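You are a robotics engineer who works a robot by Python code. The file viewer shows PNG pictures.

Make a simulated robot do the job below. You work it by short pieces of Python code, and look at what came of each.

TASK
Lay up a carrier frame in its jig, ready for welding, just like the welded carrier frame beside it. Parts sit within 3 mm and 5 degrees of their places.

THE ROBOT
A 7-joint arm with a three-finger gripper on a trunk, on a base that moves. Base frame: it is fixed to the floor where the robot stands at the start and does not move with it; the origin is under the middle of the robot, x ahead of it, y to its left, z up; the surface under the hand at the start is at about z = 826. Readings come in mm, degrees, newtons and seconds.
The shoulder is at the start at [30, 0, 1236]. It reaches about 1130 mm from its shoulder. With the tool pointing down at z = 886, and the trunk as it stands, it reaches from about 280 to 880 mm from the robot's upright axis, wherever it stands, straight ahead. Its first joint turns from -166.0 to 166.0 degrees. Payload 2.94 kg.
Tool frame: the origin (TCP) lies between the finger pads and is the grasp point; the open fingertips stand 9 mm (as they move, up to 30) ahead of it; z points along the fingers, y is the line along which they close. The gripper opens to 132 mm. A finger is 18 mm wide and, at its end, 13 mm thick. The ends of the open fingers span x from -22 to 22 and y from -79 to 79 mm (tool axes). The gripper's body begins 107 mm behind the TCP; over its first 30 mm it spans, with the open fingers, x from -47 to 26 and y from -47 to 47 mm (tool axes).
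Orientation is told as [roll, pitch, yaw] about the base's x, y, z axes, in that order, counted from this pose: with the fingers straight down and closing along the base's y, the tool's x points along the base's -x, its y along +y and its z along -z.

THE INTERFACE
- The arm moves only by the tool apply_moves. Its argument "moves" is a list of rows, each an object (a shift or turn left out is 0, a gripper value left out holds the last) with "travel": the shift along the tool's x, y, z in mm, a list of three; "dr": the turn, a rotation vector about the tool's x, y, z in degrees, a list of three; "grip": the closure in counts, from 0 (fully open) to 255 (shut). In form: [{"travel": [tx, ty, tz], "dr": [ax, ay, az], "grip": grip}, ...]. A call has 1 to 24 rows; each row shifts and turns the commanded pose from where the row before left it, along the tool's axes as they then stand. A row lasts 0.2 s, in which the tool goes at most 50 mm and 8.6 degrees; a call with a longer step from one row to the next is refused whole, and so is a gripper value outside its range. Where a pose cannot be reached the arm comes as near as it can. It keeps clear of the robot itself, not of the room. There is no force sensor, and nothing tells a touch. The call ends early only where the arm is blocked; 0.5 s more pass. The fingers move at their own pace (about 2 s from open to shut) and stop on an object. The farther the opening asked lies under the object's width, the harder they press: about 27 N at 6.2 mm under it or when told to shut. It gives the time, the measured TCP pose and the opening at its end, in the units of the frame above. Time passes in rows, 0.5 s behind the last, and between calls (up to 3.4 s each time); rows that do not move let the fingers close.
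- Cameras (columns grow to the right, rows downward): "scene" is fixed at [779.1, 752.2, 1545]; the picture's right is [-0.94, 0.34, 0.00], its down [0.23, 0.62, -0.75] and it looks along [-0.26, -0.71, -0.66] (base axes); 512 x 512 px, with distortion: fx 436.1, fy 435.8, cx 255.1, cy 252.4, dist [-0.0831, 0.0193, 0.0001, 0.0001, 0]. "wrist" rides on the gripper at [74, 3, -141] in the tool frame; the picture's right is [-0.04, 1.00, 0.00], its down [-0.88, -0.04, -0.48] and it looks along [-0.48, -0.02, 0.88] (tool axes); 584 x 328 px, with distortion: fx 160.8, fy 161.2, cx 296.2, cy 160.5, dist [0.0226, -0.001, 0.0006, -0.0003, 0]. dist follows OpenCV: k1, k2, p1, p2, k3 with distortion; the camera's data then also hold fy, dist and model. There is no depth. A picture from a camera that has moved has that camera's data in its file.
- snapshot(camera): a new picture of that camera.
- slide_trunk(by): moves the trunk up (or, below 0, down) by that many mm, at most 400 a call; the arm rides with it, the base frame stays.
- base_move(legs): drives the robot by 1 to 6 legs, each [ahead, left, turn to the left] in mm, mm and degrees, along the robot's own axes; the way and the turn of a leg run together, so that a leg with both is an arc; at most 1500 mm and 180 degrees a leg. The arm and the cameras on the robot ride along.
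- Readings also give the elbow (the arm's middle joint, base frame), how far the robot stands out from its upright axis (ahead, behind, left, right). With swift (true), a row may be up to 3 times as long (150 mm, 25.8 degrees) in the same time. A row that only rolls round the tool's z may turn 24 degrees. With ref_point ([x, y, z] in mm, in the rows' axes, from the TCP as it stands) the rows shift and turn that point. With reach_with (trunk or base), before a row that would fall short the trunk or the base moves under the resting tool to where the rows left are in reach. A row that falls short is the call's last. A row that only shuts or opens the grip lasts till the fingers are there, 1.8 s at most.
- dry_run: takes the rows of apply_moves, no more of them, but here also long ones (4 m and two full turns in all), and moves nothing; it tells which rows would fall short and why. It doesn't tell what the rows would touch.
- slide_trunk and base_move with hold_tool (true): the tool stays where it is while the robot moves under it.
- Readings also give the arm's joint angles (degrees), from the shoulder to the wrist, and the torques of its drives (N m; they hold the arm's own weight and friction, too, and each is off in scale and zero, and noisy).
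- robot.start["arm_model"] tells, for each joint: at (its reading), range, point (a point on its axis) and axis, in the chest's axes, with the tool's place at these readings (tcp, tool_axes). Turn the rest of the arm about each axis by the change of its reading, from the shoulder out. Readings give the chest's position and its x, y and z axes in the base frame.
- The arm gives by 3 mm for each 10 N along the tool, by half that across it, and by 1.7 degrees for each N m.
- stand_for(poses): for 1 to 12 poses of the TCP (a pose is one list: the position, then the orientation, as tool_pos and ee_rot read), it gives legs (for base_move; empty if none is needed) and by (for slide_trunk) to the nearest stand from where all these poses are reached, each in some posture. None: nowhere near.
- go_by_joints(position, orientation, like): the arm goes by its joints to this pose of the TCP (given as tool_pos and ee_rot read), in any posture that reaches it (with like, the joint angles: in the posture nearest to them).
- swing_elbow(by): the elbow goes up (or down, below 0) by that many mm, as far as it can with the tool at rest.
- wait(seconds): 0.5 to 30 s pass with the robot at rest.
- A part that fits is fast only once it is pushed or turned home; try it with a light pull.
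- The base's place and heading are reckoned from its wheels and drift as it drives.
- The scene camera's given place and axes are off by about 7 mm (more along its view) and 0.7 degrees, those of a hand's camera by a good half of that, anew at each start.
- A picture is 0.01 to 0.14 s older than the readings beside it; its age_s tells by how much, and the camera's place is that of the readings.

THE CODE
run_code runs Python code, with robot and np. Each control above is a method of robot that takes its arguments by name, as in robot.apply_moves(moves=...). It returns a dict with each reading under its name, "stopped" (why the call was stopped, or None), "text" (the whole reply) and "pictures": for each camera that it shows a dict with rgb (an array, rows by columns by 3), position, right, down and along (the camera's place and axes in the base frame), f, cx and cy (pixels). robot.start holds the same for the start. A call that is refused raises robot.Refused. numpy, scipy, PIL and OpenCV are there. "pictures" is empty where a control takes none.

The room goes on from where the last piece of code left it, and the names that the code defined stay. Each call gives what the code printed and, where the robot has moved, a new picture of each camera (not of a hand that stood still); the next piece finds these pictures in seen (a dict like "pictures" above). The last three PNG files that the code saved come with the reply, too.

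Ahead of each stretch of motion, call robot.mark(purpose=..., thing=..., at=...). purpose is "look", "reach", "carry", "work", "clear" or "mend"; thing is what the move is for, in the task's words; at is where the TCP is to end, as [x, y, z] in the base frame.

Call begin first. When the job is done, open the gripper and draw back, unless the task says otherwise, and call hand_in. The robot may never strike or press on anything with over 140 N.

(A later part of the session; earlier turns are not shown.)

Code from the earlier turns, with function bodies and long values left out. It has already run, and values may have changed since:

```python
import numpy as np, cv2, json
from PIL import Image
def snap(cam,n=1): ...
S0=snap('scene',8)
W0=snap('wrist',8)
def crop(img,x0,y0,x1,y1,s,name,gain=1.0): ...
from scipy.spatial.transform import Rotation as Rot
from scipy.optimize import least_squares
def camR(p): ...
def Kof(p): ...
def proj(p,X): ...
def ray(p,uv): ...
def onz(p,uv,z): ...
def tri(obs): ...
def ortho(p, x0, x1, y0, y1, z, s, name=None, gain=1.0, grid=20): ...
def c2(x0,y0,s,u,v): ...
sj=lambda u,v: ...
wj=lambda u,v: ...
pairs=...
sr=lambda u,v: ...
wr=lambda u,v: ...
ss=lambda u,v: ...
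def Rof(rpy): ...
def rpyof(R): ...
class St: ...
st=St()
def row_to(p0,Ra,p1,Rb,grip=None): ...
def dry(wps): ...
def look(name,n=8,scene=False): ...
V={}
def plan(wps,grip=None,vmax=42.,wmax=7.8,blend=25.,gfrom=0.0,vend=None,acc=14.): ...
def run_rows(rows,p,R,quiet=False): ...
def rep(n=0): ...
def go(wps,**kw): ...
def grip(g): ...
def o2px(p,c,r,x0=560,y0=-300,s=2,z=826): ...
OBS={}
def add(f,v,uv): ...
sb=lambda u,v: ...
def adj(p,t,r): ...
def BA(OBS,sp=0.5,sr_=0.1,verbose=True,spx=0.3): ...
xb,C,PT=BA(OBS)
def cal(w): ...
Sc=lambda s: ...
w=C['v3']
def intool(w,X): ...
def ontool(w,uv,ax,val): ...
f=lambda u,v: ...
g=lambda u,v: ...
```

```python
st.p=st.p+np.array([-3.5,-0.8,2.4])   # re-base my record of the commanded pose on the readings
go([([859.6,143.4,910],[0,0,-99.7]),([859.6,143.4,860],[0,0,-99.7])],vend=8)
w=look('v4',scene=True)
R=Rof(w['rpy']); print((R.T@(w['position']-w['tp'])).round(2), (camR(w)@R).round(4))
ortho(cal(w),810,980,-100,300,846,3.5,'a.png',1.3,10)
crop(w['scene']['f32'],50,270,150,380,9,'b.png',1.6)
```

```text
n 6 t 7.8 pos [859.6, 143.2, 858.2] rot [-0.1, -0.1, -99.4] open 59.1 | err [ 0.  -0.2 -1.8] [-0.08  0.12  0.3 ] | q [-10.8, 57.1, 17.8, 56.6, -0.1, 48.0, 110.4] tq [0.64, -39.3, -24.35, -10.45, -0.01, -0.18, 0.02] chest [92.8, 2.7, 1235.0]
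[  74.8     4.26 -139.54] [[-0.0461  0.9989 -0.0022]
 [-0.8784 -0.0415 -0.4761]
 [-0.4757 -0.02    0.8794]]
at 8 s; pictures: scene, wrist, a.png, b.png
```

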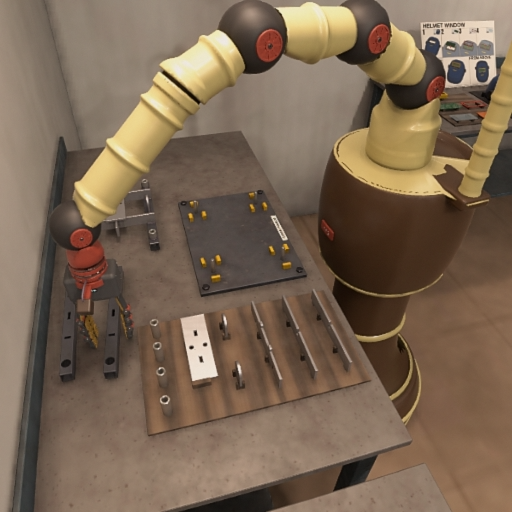

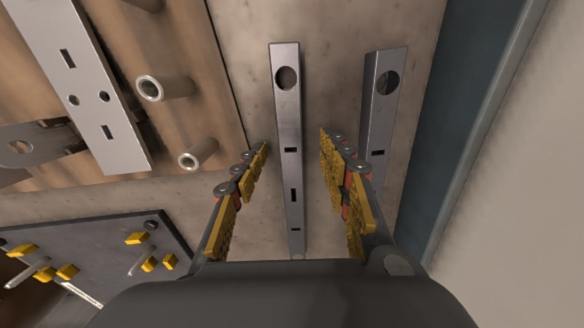

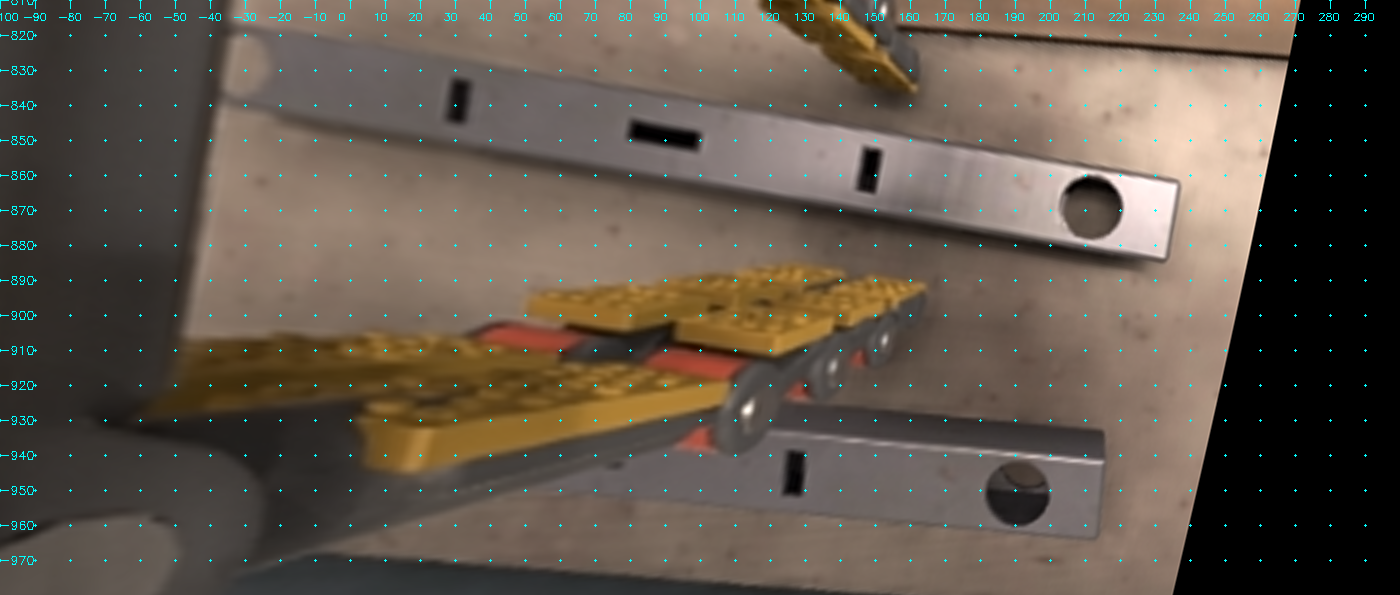

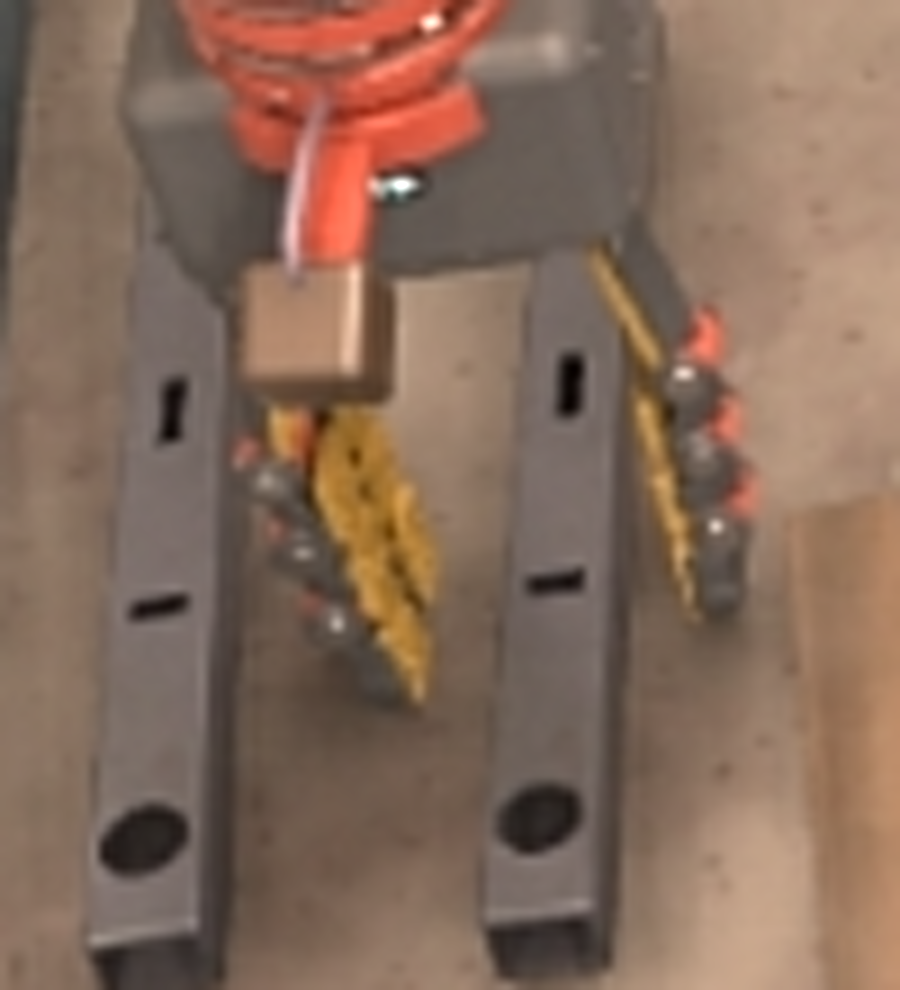

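```python
s=snap('scene',4)
d=np.abs(s['f32']-V['v1']['scene']['f32']).max(2)
Image.fromarray(np.clip(cv2.resize(d,None,fx=2,fy=2)*4,0,255).astype(np.uint8)).save('a.png')
w=cal(V['v4'])
o=lambda c,r:np.array([810+(r+.5)/3.5,-100+(c+.5)/3.5])
pts=np.array([o(458,101),o(665,135),o(870,170),o(1091,207)]);print(pts.round(1))
A=np.c_[np.ones(4),[-59.7,0,59.7,124.2]];co=np.linalg.lstsq(A,pts,rcond=None)[0];print(co,np.degrees(np.arctan2(co[1,0],co[1,1])))
print(o(1017,492),PT['r2h2'],o(794,472),PT['r2s2'])
w2=snap('wrist',8); print(np.abs(w2['f32']-V['v4']['f32']).mean())
```

```text
[[839.   31. ]
 [848.7  90.1]
 [858.7 148.7]
 [869.3 211.9]]
[[8.48806605e+02 8.99007463e+01]
 [1.64958676e-01 9.83182774e-01]] 9.524391566593176
[950.71428571 190.71428571] [950.25569083 189.44138445 846.21622551] [945. 127.] [944.86728246 125.23232398 845.7672453 ]
2.78991
at 8 s; pictures: a.png
```

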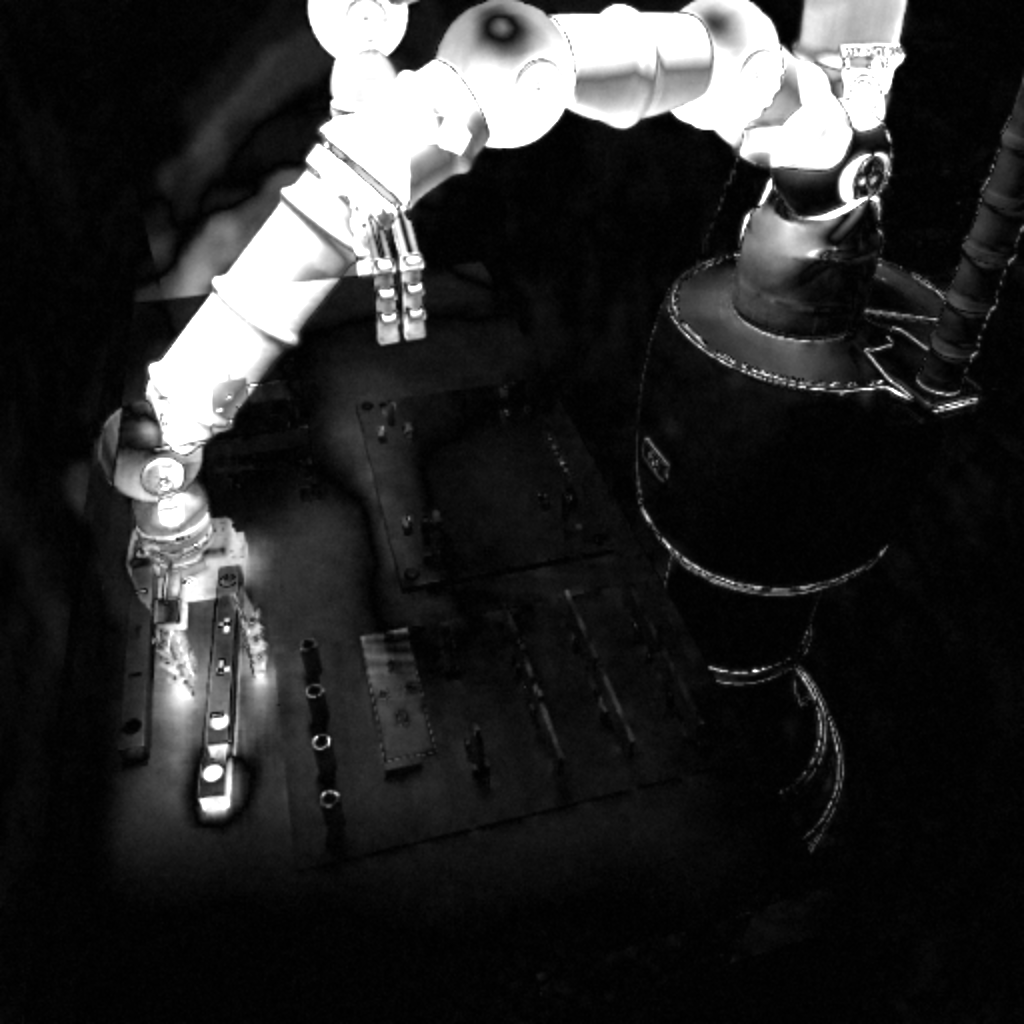

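```python
robot.mark(purpose='mend',thing='first rail (it shifted along the table)',at=[848.7,89.3,860])
go([([848.7,89.3,860.5],[0,0,-99.7])])
w=look('v5',scene=True)
R=Rof(w['rpy']); print((R.T@(w['position']-w['tp'])).round(2), (camR(w)@R).round(4))
ortho(cal(w),810,980,-100,300,846,3.5,'a.png',1.3,10)
```

```text
n 3 t 9.0 pos [849.2, 90.2, 859.0] rot [0.0, -0.1, -99.4] open 59.1 | err [ 0.5  0.9 -1.5] [-0.1   0.02  0.3 ] | q [-6.9, 53.7, 20.0, 60.6, -0.1, 45.3, 106.5] tq [0.72, -39.16, -24.75, -10.38, -0.13, -0.22, 0.09] chest [92.7, 2.3, 1234.9]
[  74.88    1.96 -139.83] [[-4.470e-02  9.990e-01 -4.000e-04]
 [-8.786e-01 -3.950e-02 -4.760e-01]
 [-4.755e-01 -2.090e-02  8.794e-01]]
at 9 s; pictures: scene, wrist, a.png
```

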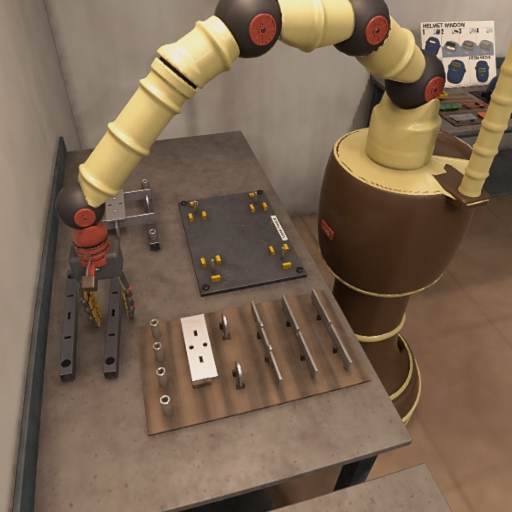

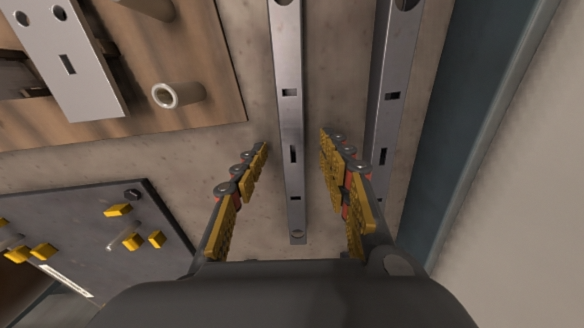

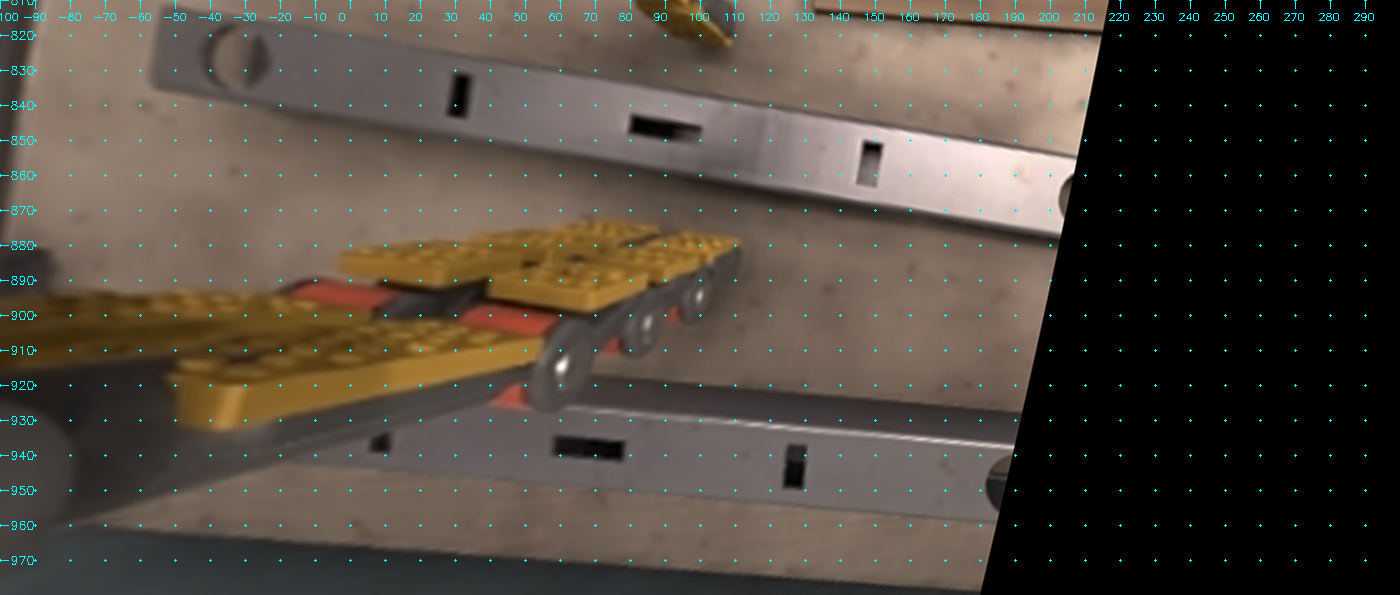

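```python
robot.mark(purpose='reach',thing='first rail',at=[848.7,89.3,860])
grip(235)
w=look('v6')
crop(w['f32'],200,0,400,270,4,'a.png',1.3)
```

```text
n 1 t 10.2 pos [849.0, 89.5, 858.7] rot [-0.1, -0.4, -99.8] open 24.8 | err [ 0.3  0.2 -1.8] [-0.38  0.17 -0.1 ] | q [-7.0, 54.0, 19.7, 60.2, -0.3, 45.8, 107.0] tq [0.52, -38.33, -25.13, -10.5, 0.05, 0.0, -0.02] chest [92.6, 2.1, 1234.9]
at 10 s; pictures: scene, wrist, a.png
```

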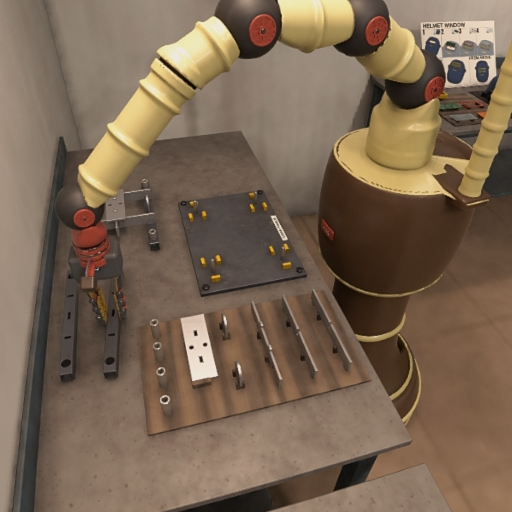

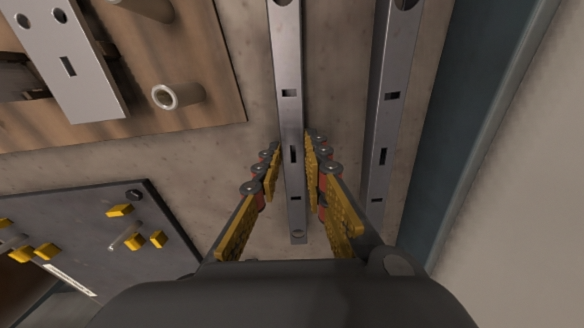

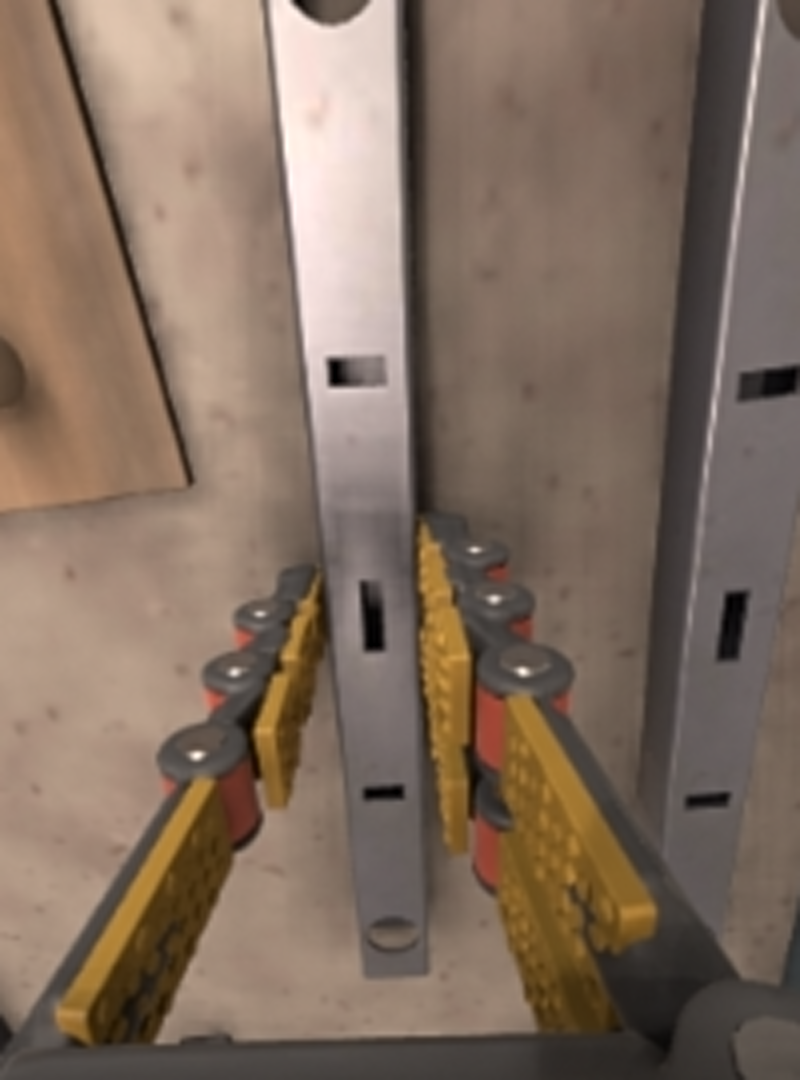

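```python
robot.mark(purpose='carry',thing='first rail',at=[424.4,-88.4,869])
go([([848.7,89.3,950],[0,0,-99.7]),([640,2,950],[0,0,-97])],blend=45)
w=look('v7',scene=True)
crop(w['f32'],0,0,584,328,3,'a.png',1.2)
print(np.abs(w['f32'][20:240,285:300]-V['v6']['f32'][20:240,285:300]).mean())
```

```text
n 10 t 12.8 pos [639.2, 2.7, 949.4] rot [0.0, -0.1, -97.3] open 24.8 | err [-0.8  0.7 -0.6] [-0.1   0.01 -0.3 ] | q [-0.2, 18.6, 32.8, 97.9, -0.1, 30.4, 97.6] tq [0.33, -28.97, -22.53, -8.32, -0.09, -0.12, 0.03] chest [90.6, 0.9, 1234.3]
15.868308
at 13 s; pictures: scene, wrist, a.png
```

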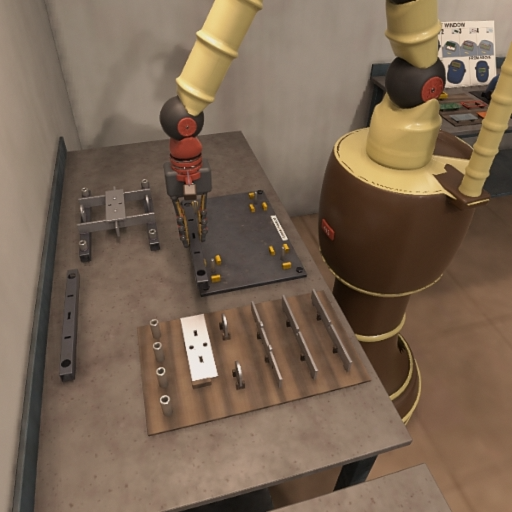

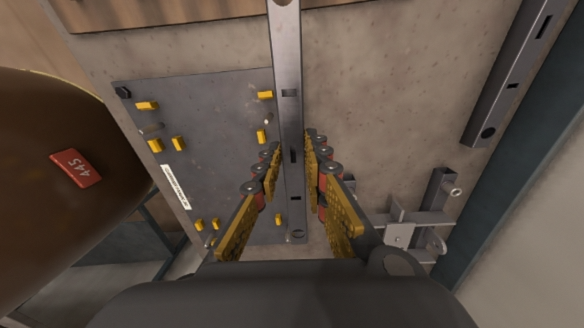

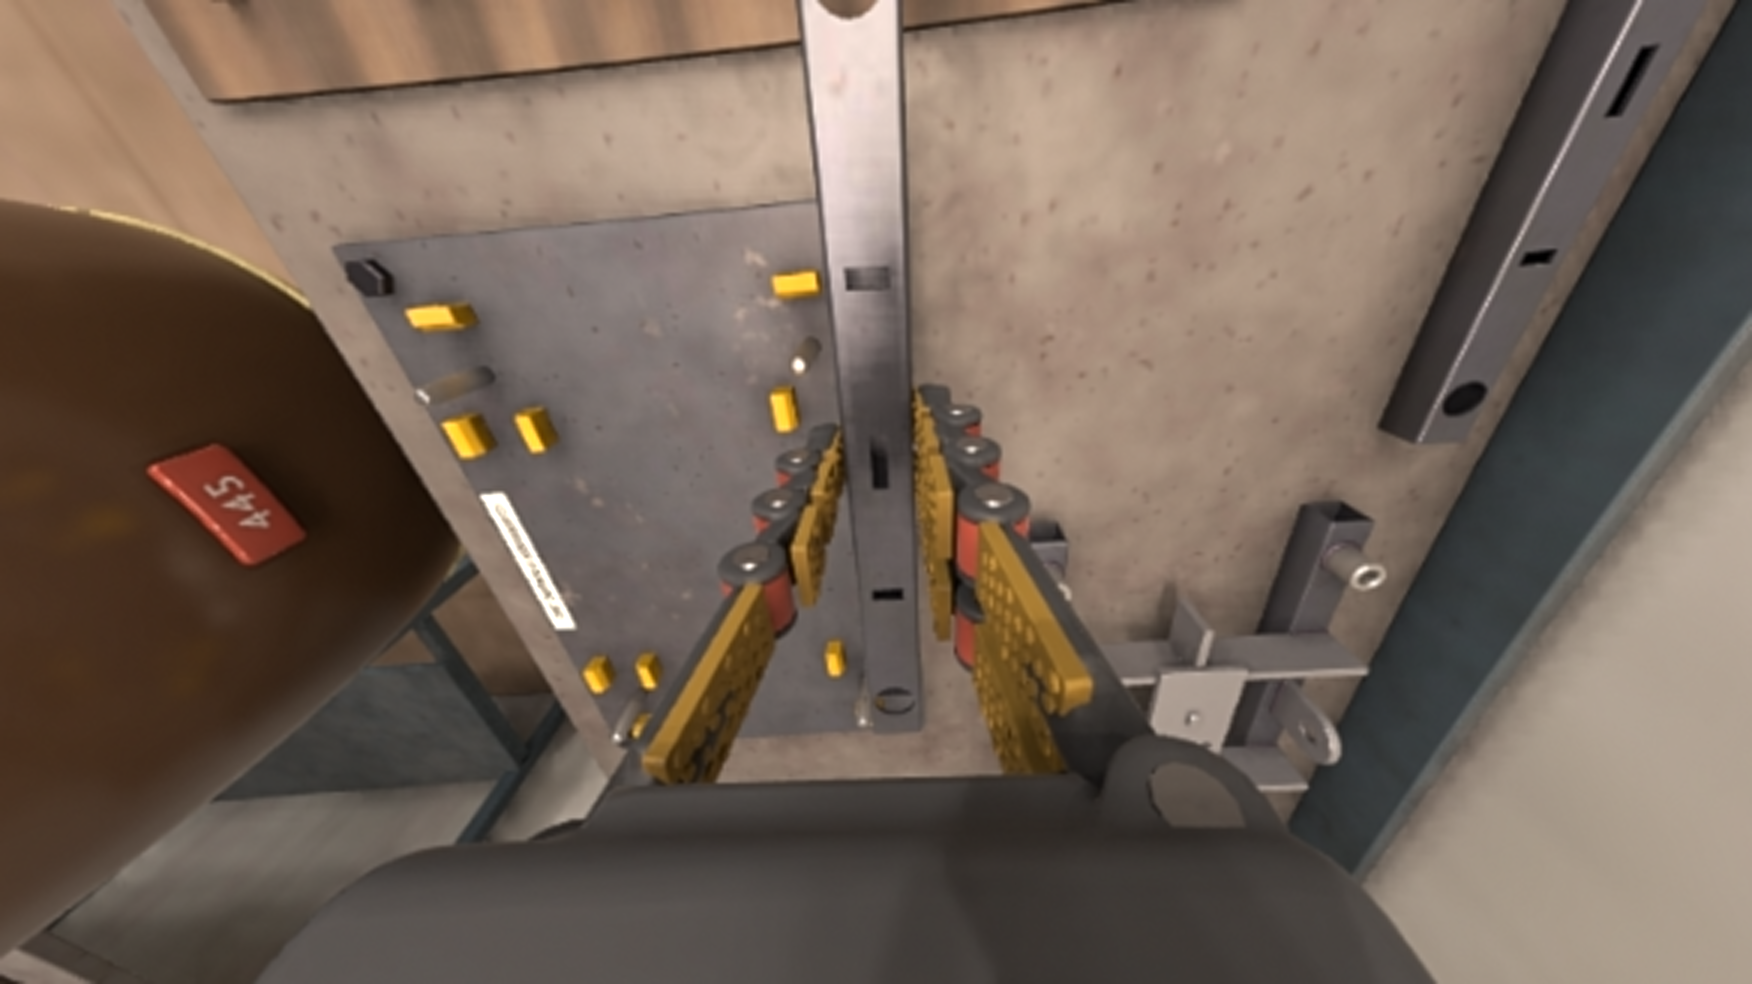

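```python
go([([450,-78,945],[0,0,-94.5]),([424.4,-88.4,921],[0,0,-94.35])],blend=30)
w=look('v8',scene=True)
crop(w['f32'],180,0,420,270,4,'a.png',1.3)
crop(w['scene']['f32'],200,140,340,310,6,'b.png',1.5)
ortho(cal(w),380,640,-290,100,846,3.5,'c.png',1.3,10)
```

```text
n 8 t 15.5 pos [423.5, -88.1, 919.5] rot [-0.2, 0.0, -94.5] open 24.8 | err [-0.9  0.3 -1.5] [ 0.02  0.2  -0.15] | q [15.9, 2.6, 43.8, 123.0, -0.1, 10.5, 78.8] tq [0.62, -17.84, -16.88, -4.24, -0.02, -0.13, -0.04] chest [89.5, -0.4, 1239.4]
at 16 s; pictures: scene, wrist, a.png, b.png, c.png
```

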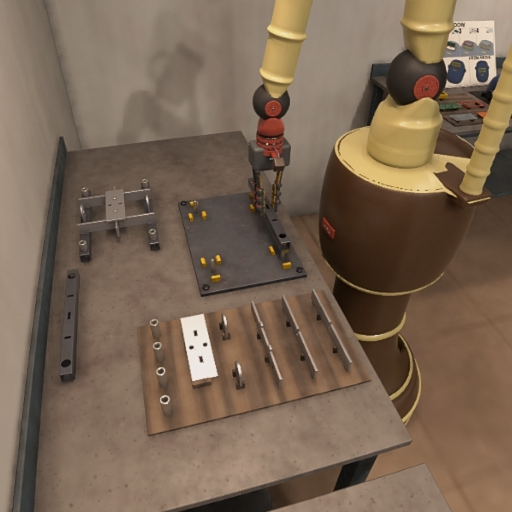

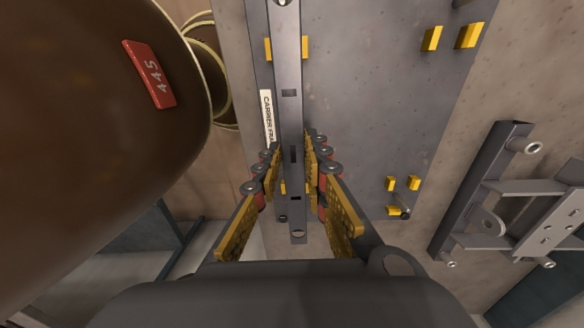

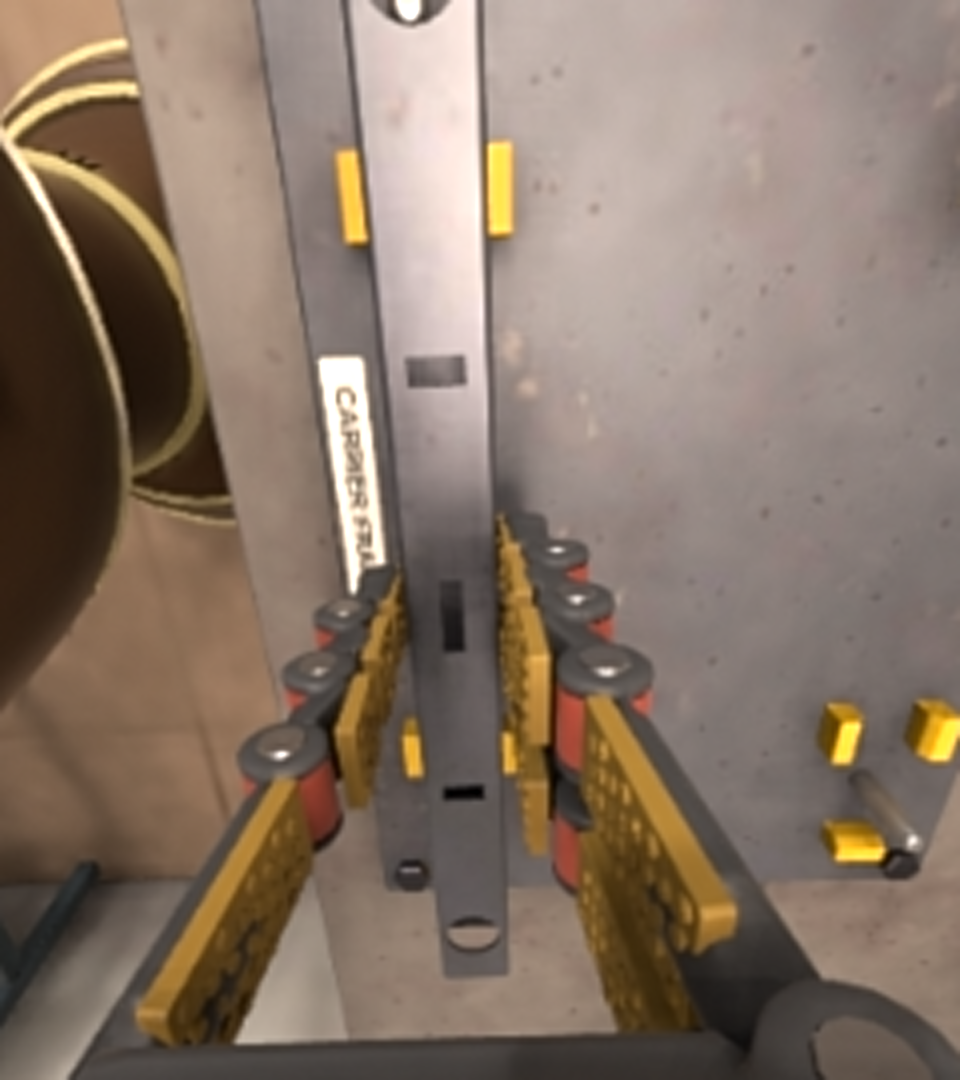

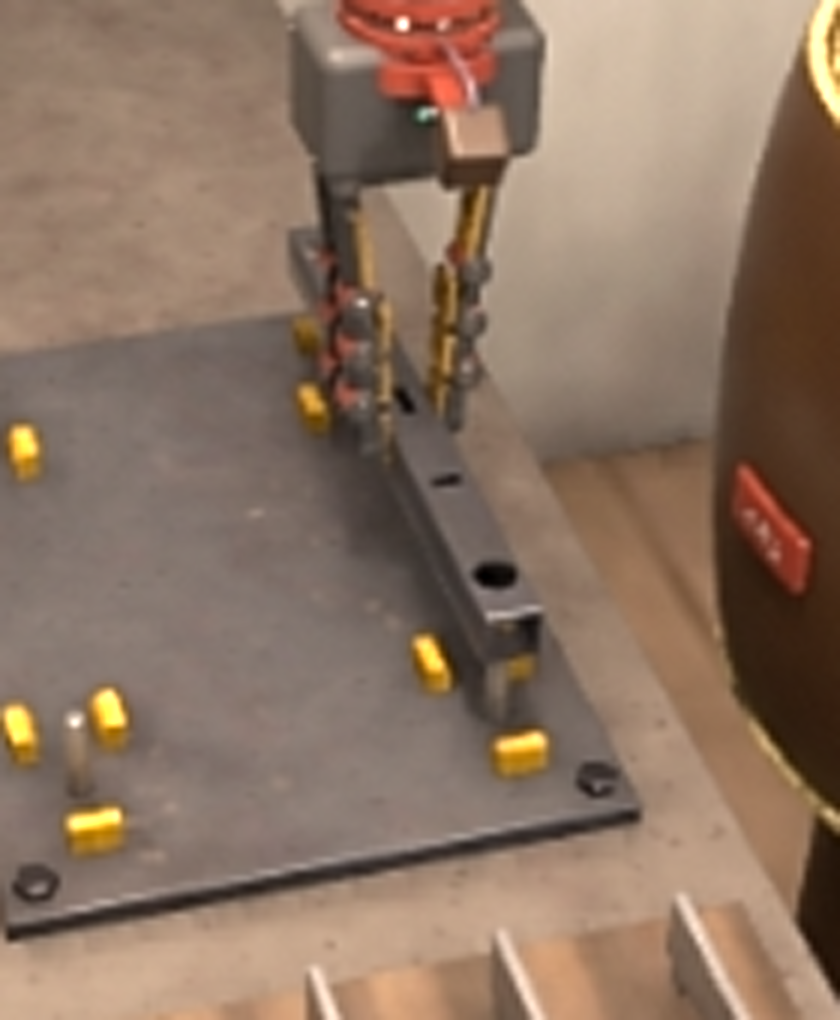

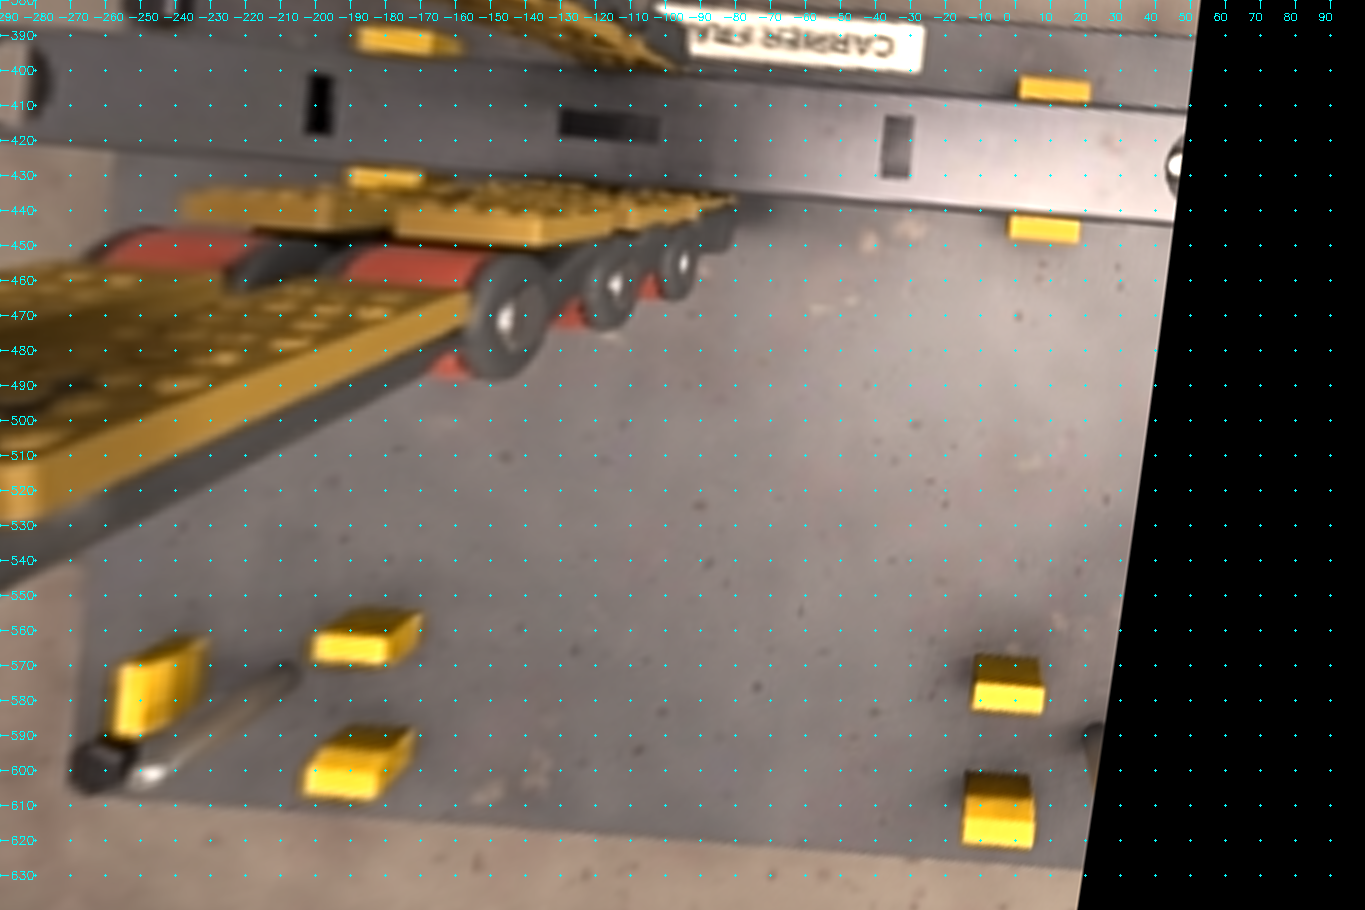

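```python
for v in ('w0','v1','v2','v3','v4','v5','v6','v7','v8'):
    w=V[v];R=Rof(w['rpy']); 
    print(v,(R.T@(w['position']-w['tp'])).round(2), Rot.from_matrix((camR(w)@R)@(camR(V['v2'])@Rof(V['v2']['rpy'])).T).as_rotvec(degrees=True).round(2), w['age_s'])
print(seen['wrist']['position'],V['v8']['position'])
w=snap('wrist',8); print(w['position'],np.abs(w['f32']-V['v8']['f32']).mean())
print(cv2.phaseCorrelate(w['f32'][0:250,360:580].mean(2).astype(np.float64),V['v8']['f32'][0:250,360:580].mean(2).astype(np.float64)))
ortho(cal(V['v7']),380,640,-290,100,846,3.5,'a.png',1.3,10)
crop(V['v8']['f32'],410,100,584,290,6,'b.png',1.4)
```

```text
w0 [  75.49    5.28 -139.59] [-0.05  0.25  0.02] 0.123
v1 [  74.64    4.03 -139.27] [-0.15  0.27 -0.06] 0.094
v2 [  74.18    4.2  -139.34] [0. 0. 0.] 0.097
v3 [  73.3     2.62 -139.16] [ 0.08  0.05 -0.21] 0.12
v4 [  74.8     4.26 -139.54] [ 0.05  0.06 -0.19] 0.112
v5 [  74.88    1.96 -139.83] [ 0.04  0.11 -0.07] 0.122
v6 [  74.83    3.3  -140.33] [-0.01  0.13  0.07] 0.117
v7 [  74.3     3.46 -140.53] [-0.    0.05 -0.08] 0.104
v8 [  76.42    1.83 -139.21] [ 0.08  0.01 -0.15] 0.124
[ 431.8  -12.1 1058.7] [ 431.8  -12.1 1058.7]
[ 431.8  -12.1 1058.7] 3.1434755
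((0.49523392785025067, -0.0009129206280533708), 0.9969462510344287)
at 16 s; pictures: a.png, b.png
```

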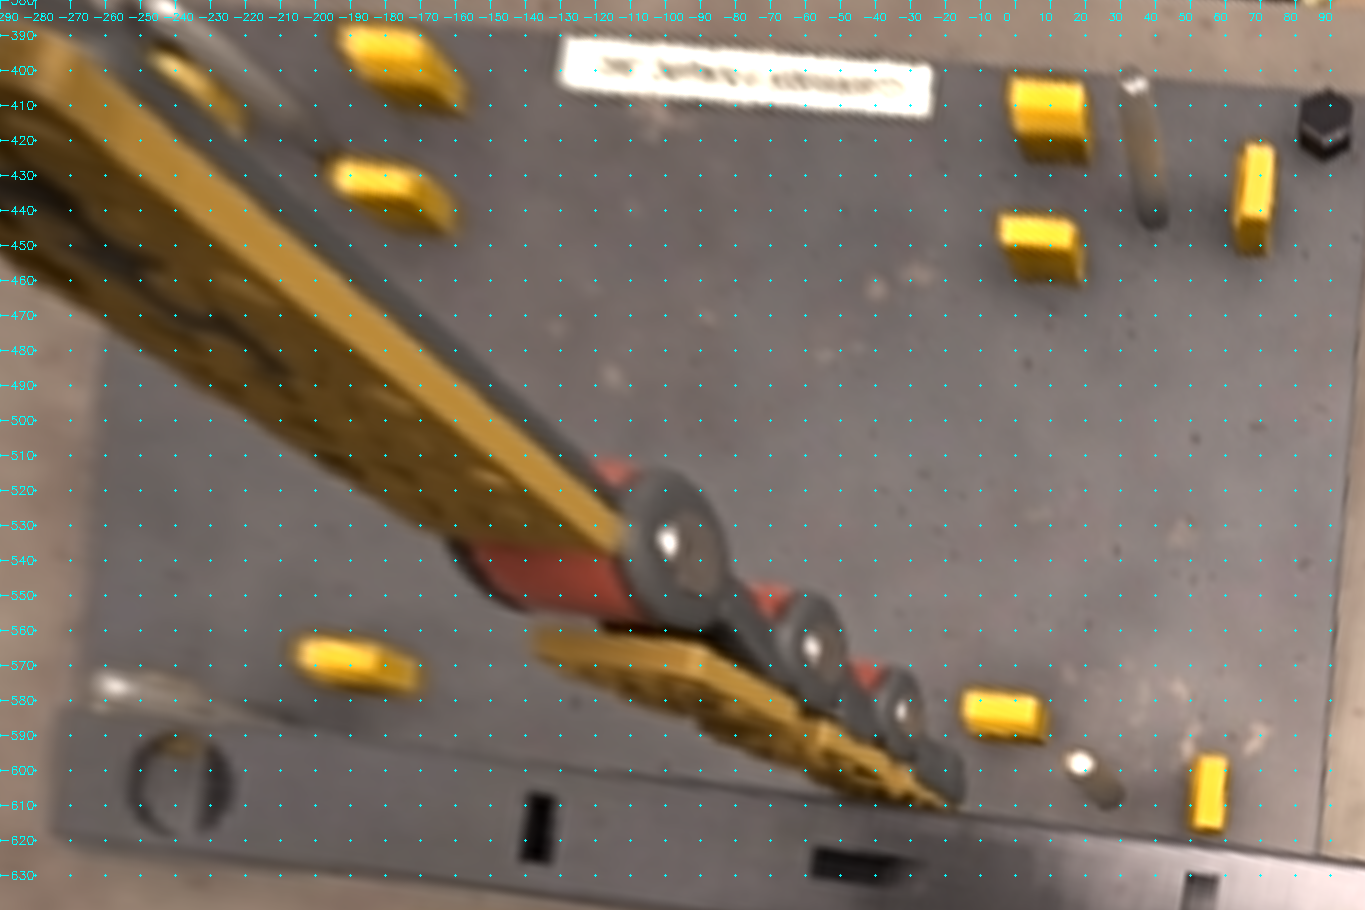

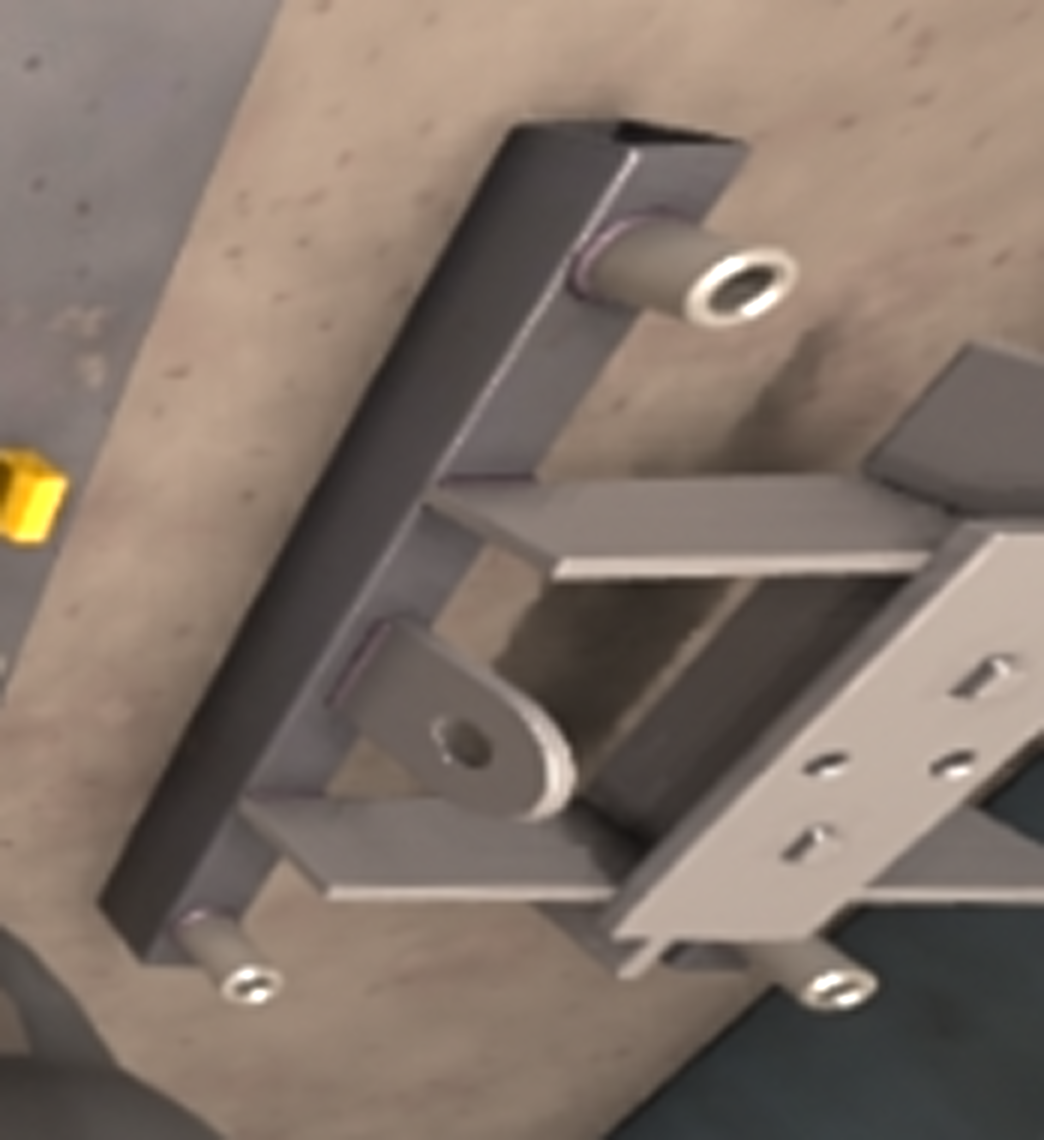

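```python
from scipy.ndimage import map_coordinates, gaussian_filter
# nominal camera in the tool frame, as the readings give it
vs=['v1','v2','v3','v4','v5','v6','v7','v8']
t_n=np.mean([Rof(V[v]['rpy']).T@(V[v]['position']-V[v]['tp']) for v in vs],0)
R_n=Rot.from_matrix([camR(V[v])@Rof(V[v]['rpy']) for v in vs]).mean().as_matrix()
def setpose(w,pos,Rc):
    q=dict(w); q['position']=np.array(pos,float); q['right'],q['down'],q['along']=Rc; return q
def prior_cam(w,a=0.5):
    if 'tp' not in w: return w
    R=Rof(w['rpy']); p1=w['tp']+R@t_n; R1=R_n@R.T
    Rm=Rot.from_matrix([R1,camR(w)]).mean(weights=[a,1-a]).as_matrix()
    return setpose(w,a*p1+(1-a)*w['position'],Rm)
def chan(w,kind):
    key='_'+kind
    w0=V.get(w.get('name'),w)
    if key not in w0:
        f=w0['f32'].astype(np.float64)
        if kind=='g': a=f.mean(2)
        elif kind=='y': a=(f[...,0]+f[...,1])/2-f[...,2]
        w0[key]=gaussian_filter(a,0.5)
    return w0[key]
def samp(a,uv): return map_coordinates(a,[uv[...,1],uv[...,0]],order=3,mode='nearest')
def rect3(c,ax,ay,l,wd,n=8,inset=0.15):
    c=np.array(c,float);P=[];N=[]
    for s in (1,-1):
        for t in np.linspace(-.5+inset,.5-inset,n): P+= [c+ax*l*t+s*ay*wd/2,c+ay*wd*t+s*ax*l/2]; N+=[(ax,s*ay),(ay,s*ax)]
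    return np.array(P),np.array([a for a,b in N]),np.array([b for a,b in N])
def circ3(c,r,n=28,ax=np.array([1.,0,0]),ay=np.array([0,1.,0])):
    t=np.linspace(0,2*np.pi,n,endpoint=False)[:,None]; o=ax*np.cos(t)+ay*np.sin(t)
    return np.array(c,float)+r*o,-ax*np.sin(t)+ay*np.cos(t),o
def img_norm(w,shape):
    P,T,O=shape; p=proj(w,P); t=proj(w,P+T*.2)-p; o=proj(w,P+O*.2)-p
    n=np.c_[t[:,1],-t[:,0]]; n/=np.linalg.norm(n,axis=1)[:,None]; n*=np.sign((n*o).sum(1))[:,None]; return p,n
def fit_shape(w,shape,c,pol=1,kind='g',rng=3.0,loc=0.9):
    """pol=+1: brighter outside; -1: brighter inside; 0: either. Gives the pixel of the point c."""
    a=chan(w,kind); p,n=img_norm(w,shape); H,Wd=a.shape
    ok=(p[:,0]>2)&(p[:,0]<Wd-3)&(p[:,1]>2)&(p[:,1]<H-3)
    if ok.mean()<0.6: return None
    p,n=p[ok],n[ok]
    x0,y0=np.maximum(np.floor(p.min(0)-rng-8),0).astype(int); x1,y1=np.ceil(p.max(0)+rng+8).astype(int)
    a=a[y0:y1+1,x0:x1+1]; p=p-[x0,y0]
    def G(q,nn):
        g=samp(a,q+.5*nn)-samp(a,q-.5*nn); return g*pol if pol else np.abs(g)
    gs=np.arange(-rng,rng+.01,.25); D=np.stack(np.meshgrid(gs,gs),-1).reshape(-1,2)
    g=G(p[None]+D[:,None],n[None]); sc=(np.sign(g)*np.sqrt(np.abs(g))).mean(1); d=D[sc.argmax()]; grow=0
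    ts=np.arange(-loc,loc+.001,.05)
    for it in range(2):
        g=G((p+d+grow*n)[:,None]+ts[None,:,None]*n[:,None],n[:,None]); k=g.argmax(1); pk=g.max(1); e=ts[k]
        wt=np.clip(pk/max(np.percentile(pk,60),1e-6),0,1)*((k>0)&(k<len(ts)-1))*(pk>3)
        A=np.c_[n,np.ones(len(n))]; x=np.zeros(3)
        for j in range(4):
            ww=wt/(1+((e-A@x)/.3)**2) if j else wt
            x=np.linalg.solve((A*ww[:,None]).T@A+np.diag([1e-3,1e-3,.3]),(A*ww[:,None]).T@e)
        d=d+x[:2]; grow+=x[2]
    rms=np.sqrt((wt*(e-A@x)**2).sum()/max(wt.sum(),1e-6))
    return dict(uv=proj(w,c)+d,d=d,grow=grow,rms=rms,frac=wt.mean(),pk=np.median(pk),pts=p+[x0,y0]+d+grow*n)
def axes(yaw):   # yaw: turn of the long axis from +y toward +x
    t=np.radians(yaw); return np.array([np.sin(t),np.cos(t),0]),np.array([np.cos(t),-np.sin(t),0])
def sheet(items,name,half=14,s=6,cols=8):
    tiles=[]
    for lab,w,uv,pts in items:
        M=np.array([[s,0,-(uv[0]-half)*s],[0,s,-(uv[1]-half)*s]],float)
        t=cv2.warpAffine(np.clip(w['f32']*1.25,0,255).astype(np.uint8),M,(2*half*s,2*half*s),flags=cv2.INTER_CUBIC)
        if pts is not None:
            for q in pts: 
                x,y=np.round(M@np.r_[q,1]).astype(int); cv2.circle(t,(int(x),int(y)),1,(0,255,0),-1)
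        cv2.drawMarker(t,(half*s,half*s),(255,0,0),cv2.MARKER_CROSS,7,1); cv2.putText(t,lab,(2,11),0,0.4,(0,255,255),1); tiles.append(t)
    while len(tiles)%cols: tiles.append(np.zeros_like(tiles[0]))
    Image.fromarray(np.vstack([np.hstack(tiles[i:i+cols]) for i in range(0,len(tiles),cols)])).save(name)
PLANE={}   # feature -> name of a shared height
def BA2(OBS,sp=1.2,sr_=0.12,verbose=True,spx=0.2,extra=None,it=8):
    global C,PT,HE,SC,ZP,DV
    fs=[f for f in OBS if len(OBS[f])>=2]; vs=[v for v in V if any(v in OBS[f] for f in fs)]
    idx={'he':np.arange(6)};n=6
    for v in vs: idx[v]=np.arange(n,n+6);n+=6
    pl={}
    for f in fs:
        if f in PLANE and PLANE[f] not in pl: pl[PLANE[f]]=n;n+=1
    fi={}
    for f in fs:
        if f in PLANE: fi[f]=[n,n+1,pl[PLANE[f]]];n+=2
        else: fi[f]=[n,n+1,n+2];n+=3
    x=np.zeros(n);pw=np.zeros(n); x[:6]=HE; pw[:6]=1/np.array([3,3,3,.35,.35,.35])**2
    P0={v:prior_cam(V[v]) for v in vs}
    for v in vs:
        x[idx[v]]=DV.get(v,np.zeros(6))
        pw[idx[v]]=1/(np.array([7,7,9,.6,.6,.6]) if v=='S' else np.array([4,4,4,.25,.25,.25]) if v=='w0' else np.array([sp]*3+[sr_]*3))**2
    def cam(v,x,e=0):
        d=x[idx[v]]+(0 if v=='S' else x[:6])+e; return adj(P0[v],d[:3],d[3:])
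    Ci={v:cam(v,x) for v in vs}
    for f in fs: x[fi[f]]=PT[f] if f in PT else tri([(Ci[v],uv) for v,uv in OBS[f].items()])[0]
    for k,i in pl.items():
        if k in ZP: x[i]=ZP[k]
    byv={v:([f for f in fs if v in OBS[f]]) for v in vs}
    for k in range(it):
        H=np.diag(pw+1e-6); b=-pw*x; RES={}
        for v in vs:
            I=np.array([fi[f] for f in byv[v]]); uv=np.array([OBS[f][v] for f in byv[v]]); X=x[I]; c=cam(v,x); p=proj(c,X); r=p-uv; RES[v]=r
            sg=np.array([SIG.get(f,spx) for f in byv[v]])
            wt=1/sg**2/(1+(np.linalg.norm(r,axis=1)/(2*sg*(3 if k<2 else 1)))**2)
            Jc=np.stack([(proj(cam(v,x,np.eye(6)[j]*1e-3),X)-p)/1e-3 for j in range(6)],-1)
            Jx=np.stack([(proj(c,X+np.eye(3)[j]*1e-3)-p)/1e-3 for j in range(3)],-1)
            for m in range(len(I)):
                if v=='S': J=np.c_[Jc[m],Jx[m]]; ii=np.r_[idx[v],I[m]]
                else: J=np.c_[Jc[m],Jc[m],Jx[m]]; ii=np.r_[idx['he'],idx[v],I[m]]
                H[np.ix_(ii,ii)]+=wt[m]*J.T@J; b[ii]-=wt[m]*J.T@r[m]
        for (f1,f2,dist,sg) in (extra or []):
            d=x[fi[f1]][:2]-x[fi[f2]][:2]; L=np.linalg.norm(d); J=np.r_[d/L,-d/L]; ii=np.r_[fi[f1][:2],fi[f2][:2]]
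            H[np.ix_(ii,ii)]+=np.outer(J,J)/sg**2; b[ii]-=J*(L-dist)/sg**2
        x=x+np.linalg.solve(H,b)
    HE=x[:6].copy(); 
    for v in vs: DV[v]=x[idx[v]].copy(); C[v]=cam(v,x)
    for f in fs: PT[f]=x[fi[f]].copy()
    ZP.update({k:x[i] for k,i in pl.items()})
    if verbose:
        sd=np.sqrt(np.diag(np.linalg.inv(H))); print('HE',HE.round(2),sd[:6].round(2),'planes',{k:round(float(z),1) for k,z in ZP.items()})
        for v in vs[-verbose if verbose is not True else 0:]:
            Rc=camR(P0[v]); print(v,len(byv[v]),'dpos',(Rc.T@DV[v][:3]).round(1),'drot',(Rc.T@DV[v][3:]).round(2),'med',np.median(np.linalg.norm(RES[v],axis=1)).round(2),'bad',[f for f,r in zip(byv[v],RES[v]) if np.linalg.norm(r)>0.8][:8])
HE=xb[:6].copy();DV={'S':xb[6:12].copy()};ZP={};SIG={}
def cal(w):
    return adj(prior_cam(w),HE[:3],HE[3:])
# hand-picked block tops (flat strip) and others
o7=lambda c,r:o2px(adj(V['v7'],xb[:3],xb[3:6]),c,r,380,-290,3.5,846); o8=lambda c,r:o2px(adj(V['v8'],xb[:3],xb[3:6]),c,r,380,-290,3.5,846)
for f,(c,r) in dict(bNL1=(1046,91),bNL2=(1037,226),bNLe=(1260,180),bFL1=(1000,705),bFLe=(1214,792),bFR1=(337,653),bNR1=(378,40),bNR2=(370,177),pinFL=(1080,763),pinNL=(1134,84),pinFR=(115,685)).items(): add(f,'v7',o7(c,r))
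for f,(c,r) in dict(bNL1=(1055,86),bNL2=(1044,232),bFL1=(1008,693),bFL2=(998,836),bFR1=(350,654),bFR2=(341,788),bFRe=(123,700),bNR1=(394,40),pinFR=(150,774)).items(): add(f,'v8',o8(c,r))
for f,(c,r) in dict(bNL1=(981,207),bNL2=(972,362),bNLe=(1173,293),bNR1=(363,177),bNR2=(386,335),bNRe=(170,246),bFL1=(947,770),bFL2=(941,865),bFLe=(1102,824),bFR1=(449,749),bFR2=(466,848),bFRe=(294,795)).items(): add(f,'w0',wj(c,r))
for f,(c,r) in dict(bFL1=(574,32),bFL2=(568,117),bFLe=(704,83)).items(): add(f,'v2',o2px(V['v2'],c,r))
b8=lambda u,v:c2(410,100,6,u,v)
for f,(c,r) in dict(smNL=(742,287),smNR=(252,985),tpN=(826,765),tpF=(953,765)).items(): add(f,'v8',b8(c,r))
a7=lambda u,v:c2(0,0,3,u,v)
for f,(c,r) in dict(smFL=(1367,575),r2h1=(1464,398),r2s1=(1538,258),r2c=(1632,80)).items(): add(f,'v7',a7(c,r))
for f in OBS:
    if f[0]=='b' and f[1] in 'NF': PLANE[f]='block'; SIG[f]=.4
    if f[:3]=='pin': PLANE[f]='pin'; SIG[f]=.4
    if f[:4]=='bolt': PLANE[f]='bolt'; SIG[f]=.4
    if f[:2] in('r1','r2'): PLANE[f]='rail0'
    if f[:2]=='sl': PLANE[f]='sleeve0'
    if f[:2]=='sm': PLANE[f]='smp'
BA2(OBS)
for f in sorted(PT): 
    if f[0] in 'bp': print(f,PT[f].round(1))
```

```text
HE [ 5.79  0.21  2.39  0.23 -0.4   0.08] [0.98 1.61 2.51 0.08 0.11 0.15] planes {'pin': 869.6, 'bolt': 835.7, 'rail0': 844.6, 'smp': 863.5, 'sleeve0': 870.3, 'block': 845.5}
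v1 22 dpos [-0.2  0.4 -0.5] drot [-0.02 -0.02 -0.01] med 0.16 bad []
v2 20 dpos [-0.3  0.4  0.2] drot [-0.04  0.01  0.03] med 0.18 bad []
v3 21 dpos [-0.3 -0.1 -0. ] drot [ 0.15  0.02 -0.03] med 0.1 bad []
w0 33 dpos [ 0.  -0.7  0.5] drot [-0.06 -0.08  0.  ] med 0.15 bad []
S 35 dpos [ 3.3 14.5 16.7] drot [ 0.68  0.63 -0.08] med 0.11 bad []
v7 15 dpos [-0.2 -0.5 -0.2] drot [-0.05 -0.05  0.04] med 0.22 bad ['bNL2']
v8 13 dpos [ 1.  -0.4  0.1] drot [-0.01 -0.03 -0.07] med 0.13 bad ['bFR1']
bFL1 [583.4  -3.2 845.5]
bFL2 [624.   -6.2 845.5]
bFLe [608.7  57.9 845.5]
bFR1 [ 568.8 -191.8  845.5]
bFR2 [ 608.3 -194.7  845.5]
bFRe [ 582.8 -256.6  845.5]
bNL1 [409.3  11.4 845.5]
bNL2 [450.3   8.2 845.5]
bNLe [435.1  71.9 845.5]
bNR1 [ 394.3 -177.4  845.5]
bNR2 [ 434.  -180.7  845.5]
boltFL [637.4  72.6 835.7]
boltFR [ 609.3 -274.6  835.7]
boltNL [409.4  92.  835.7]
boltNR [ 380.3 -255.6  835.7]
pinFL [606.1  25.1 869.6]
pinFR [ 585.3 -222.7  869.6]
pinNL [432.5  39.8 869.6]
pinNR [ 411.8 -208.6  869.6]
at 16 s; pictures: none, as the robot has not moved
```

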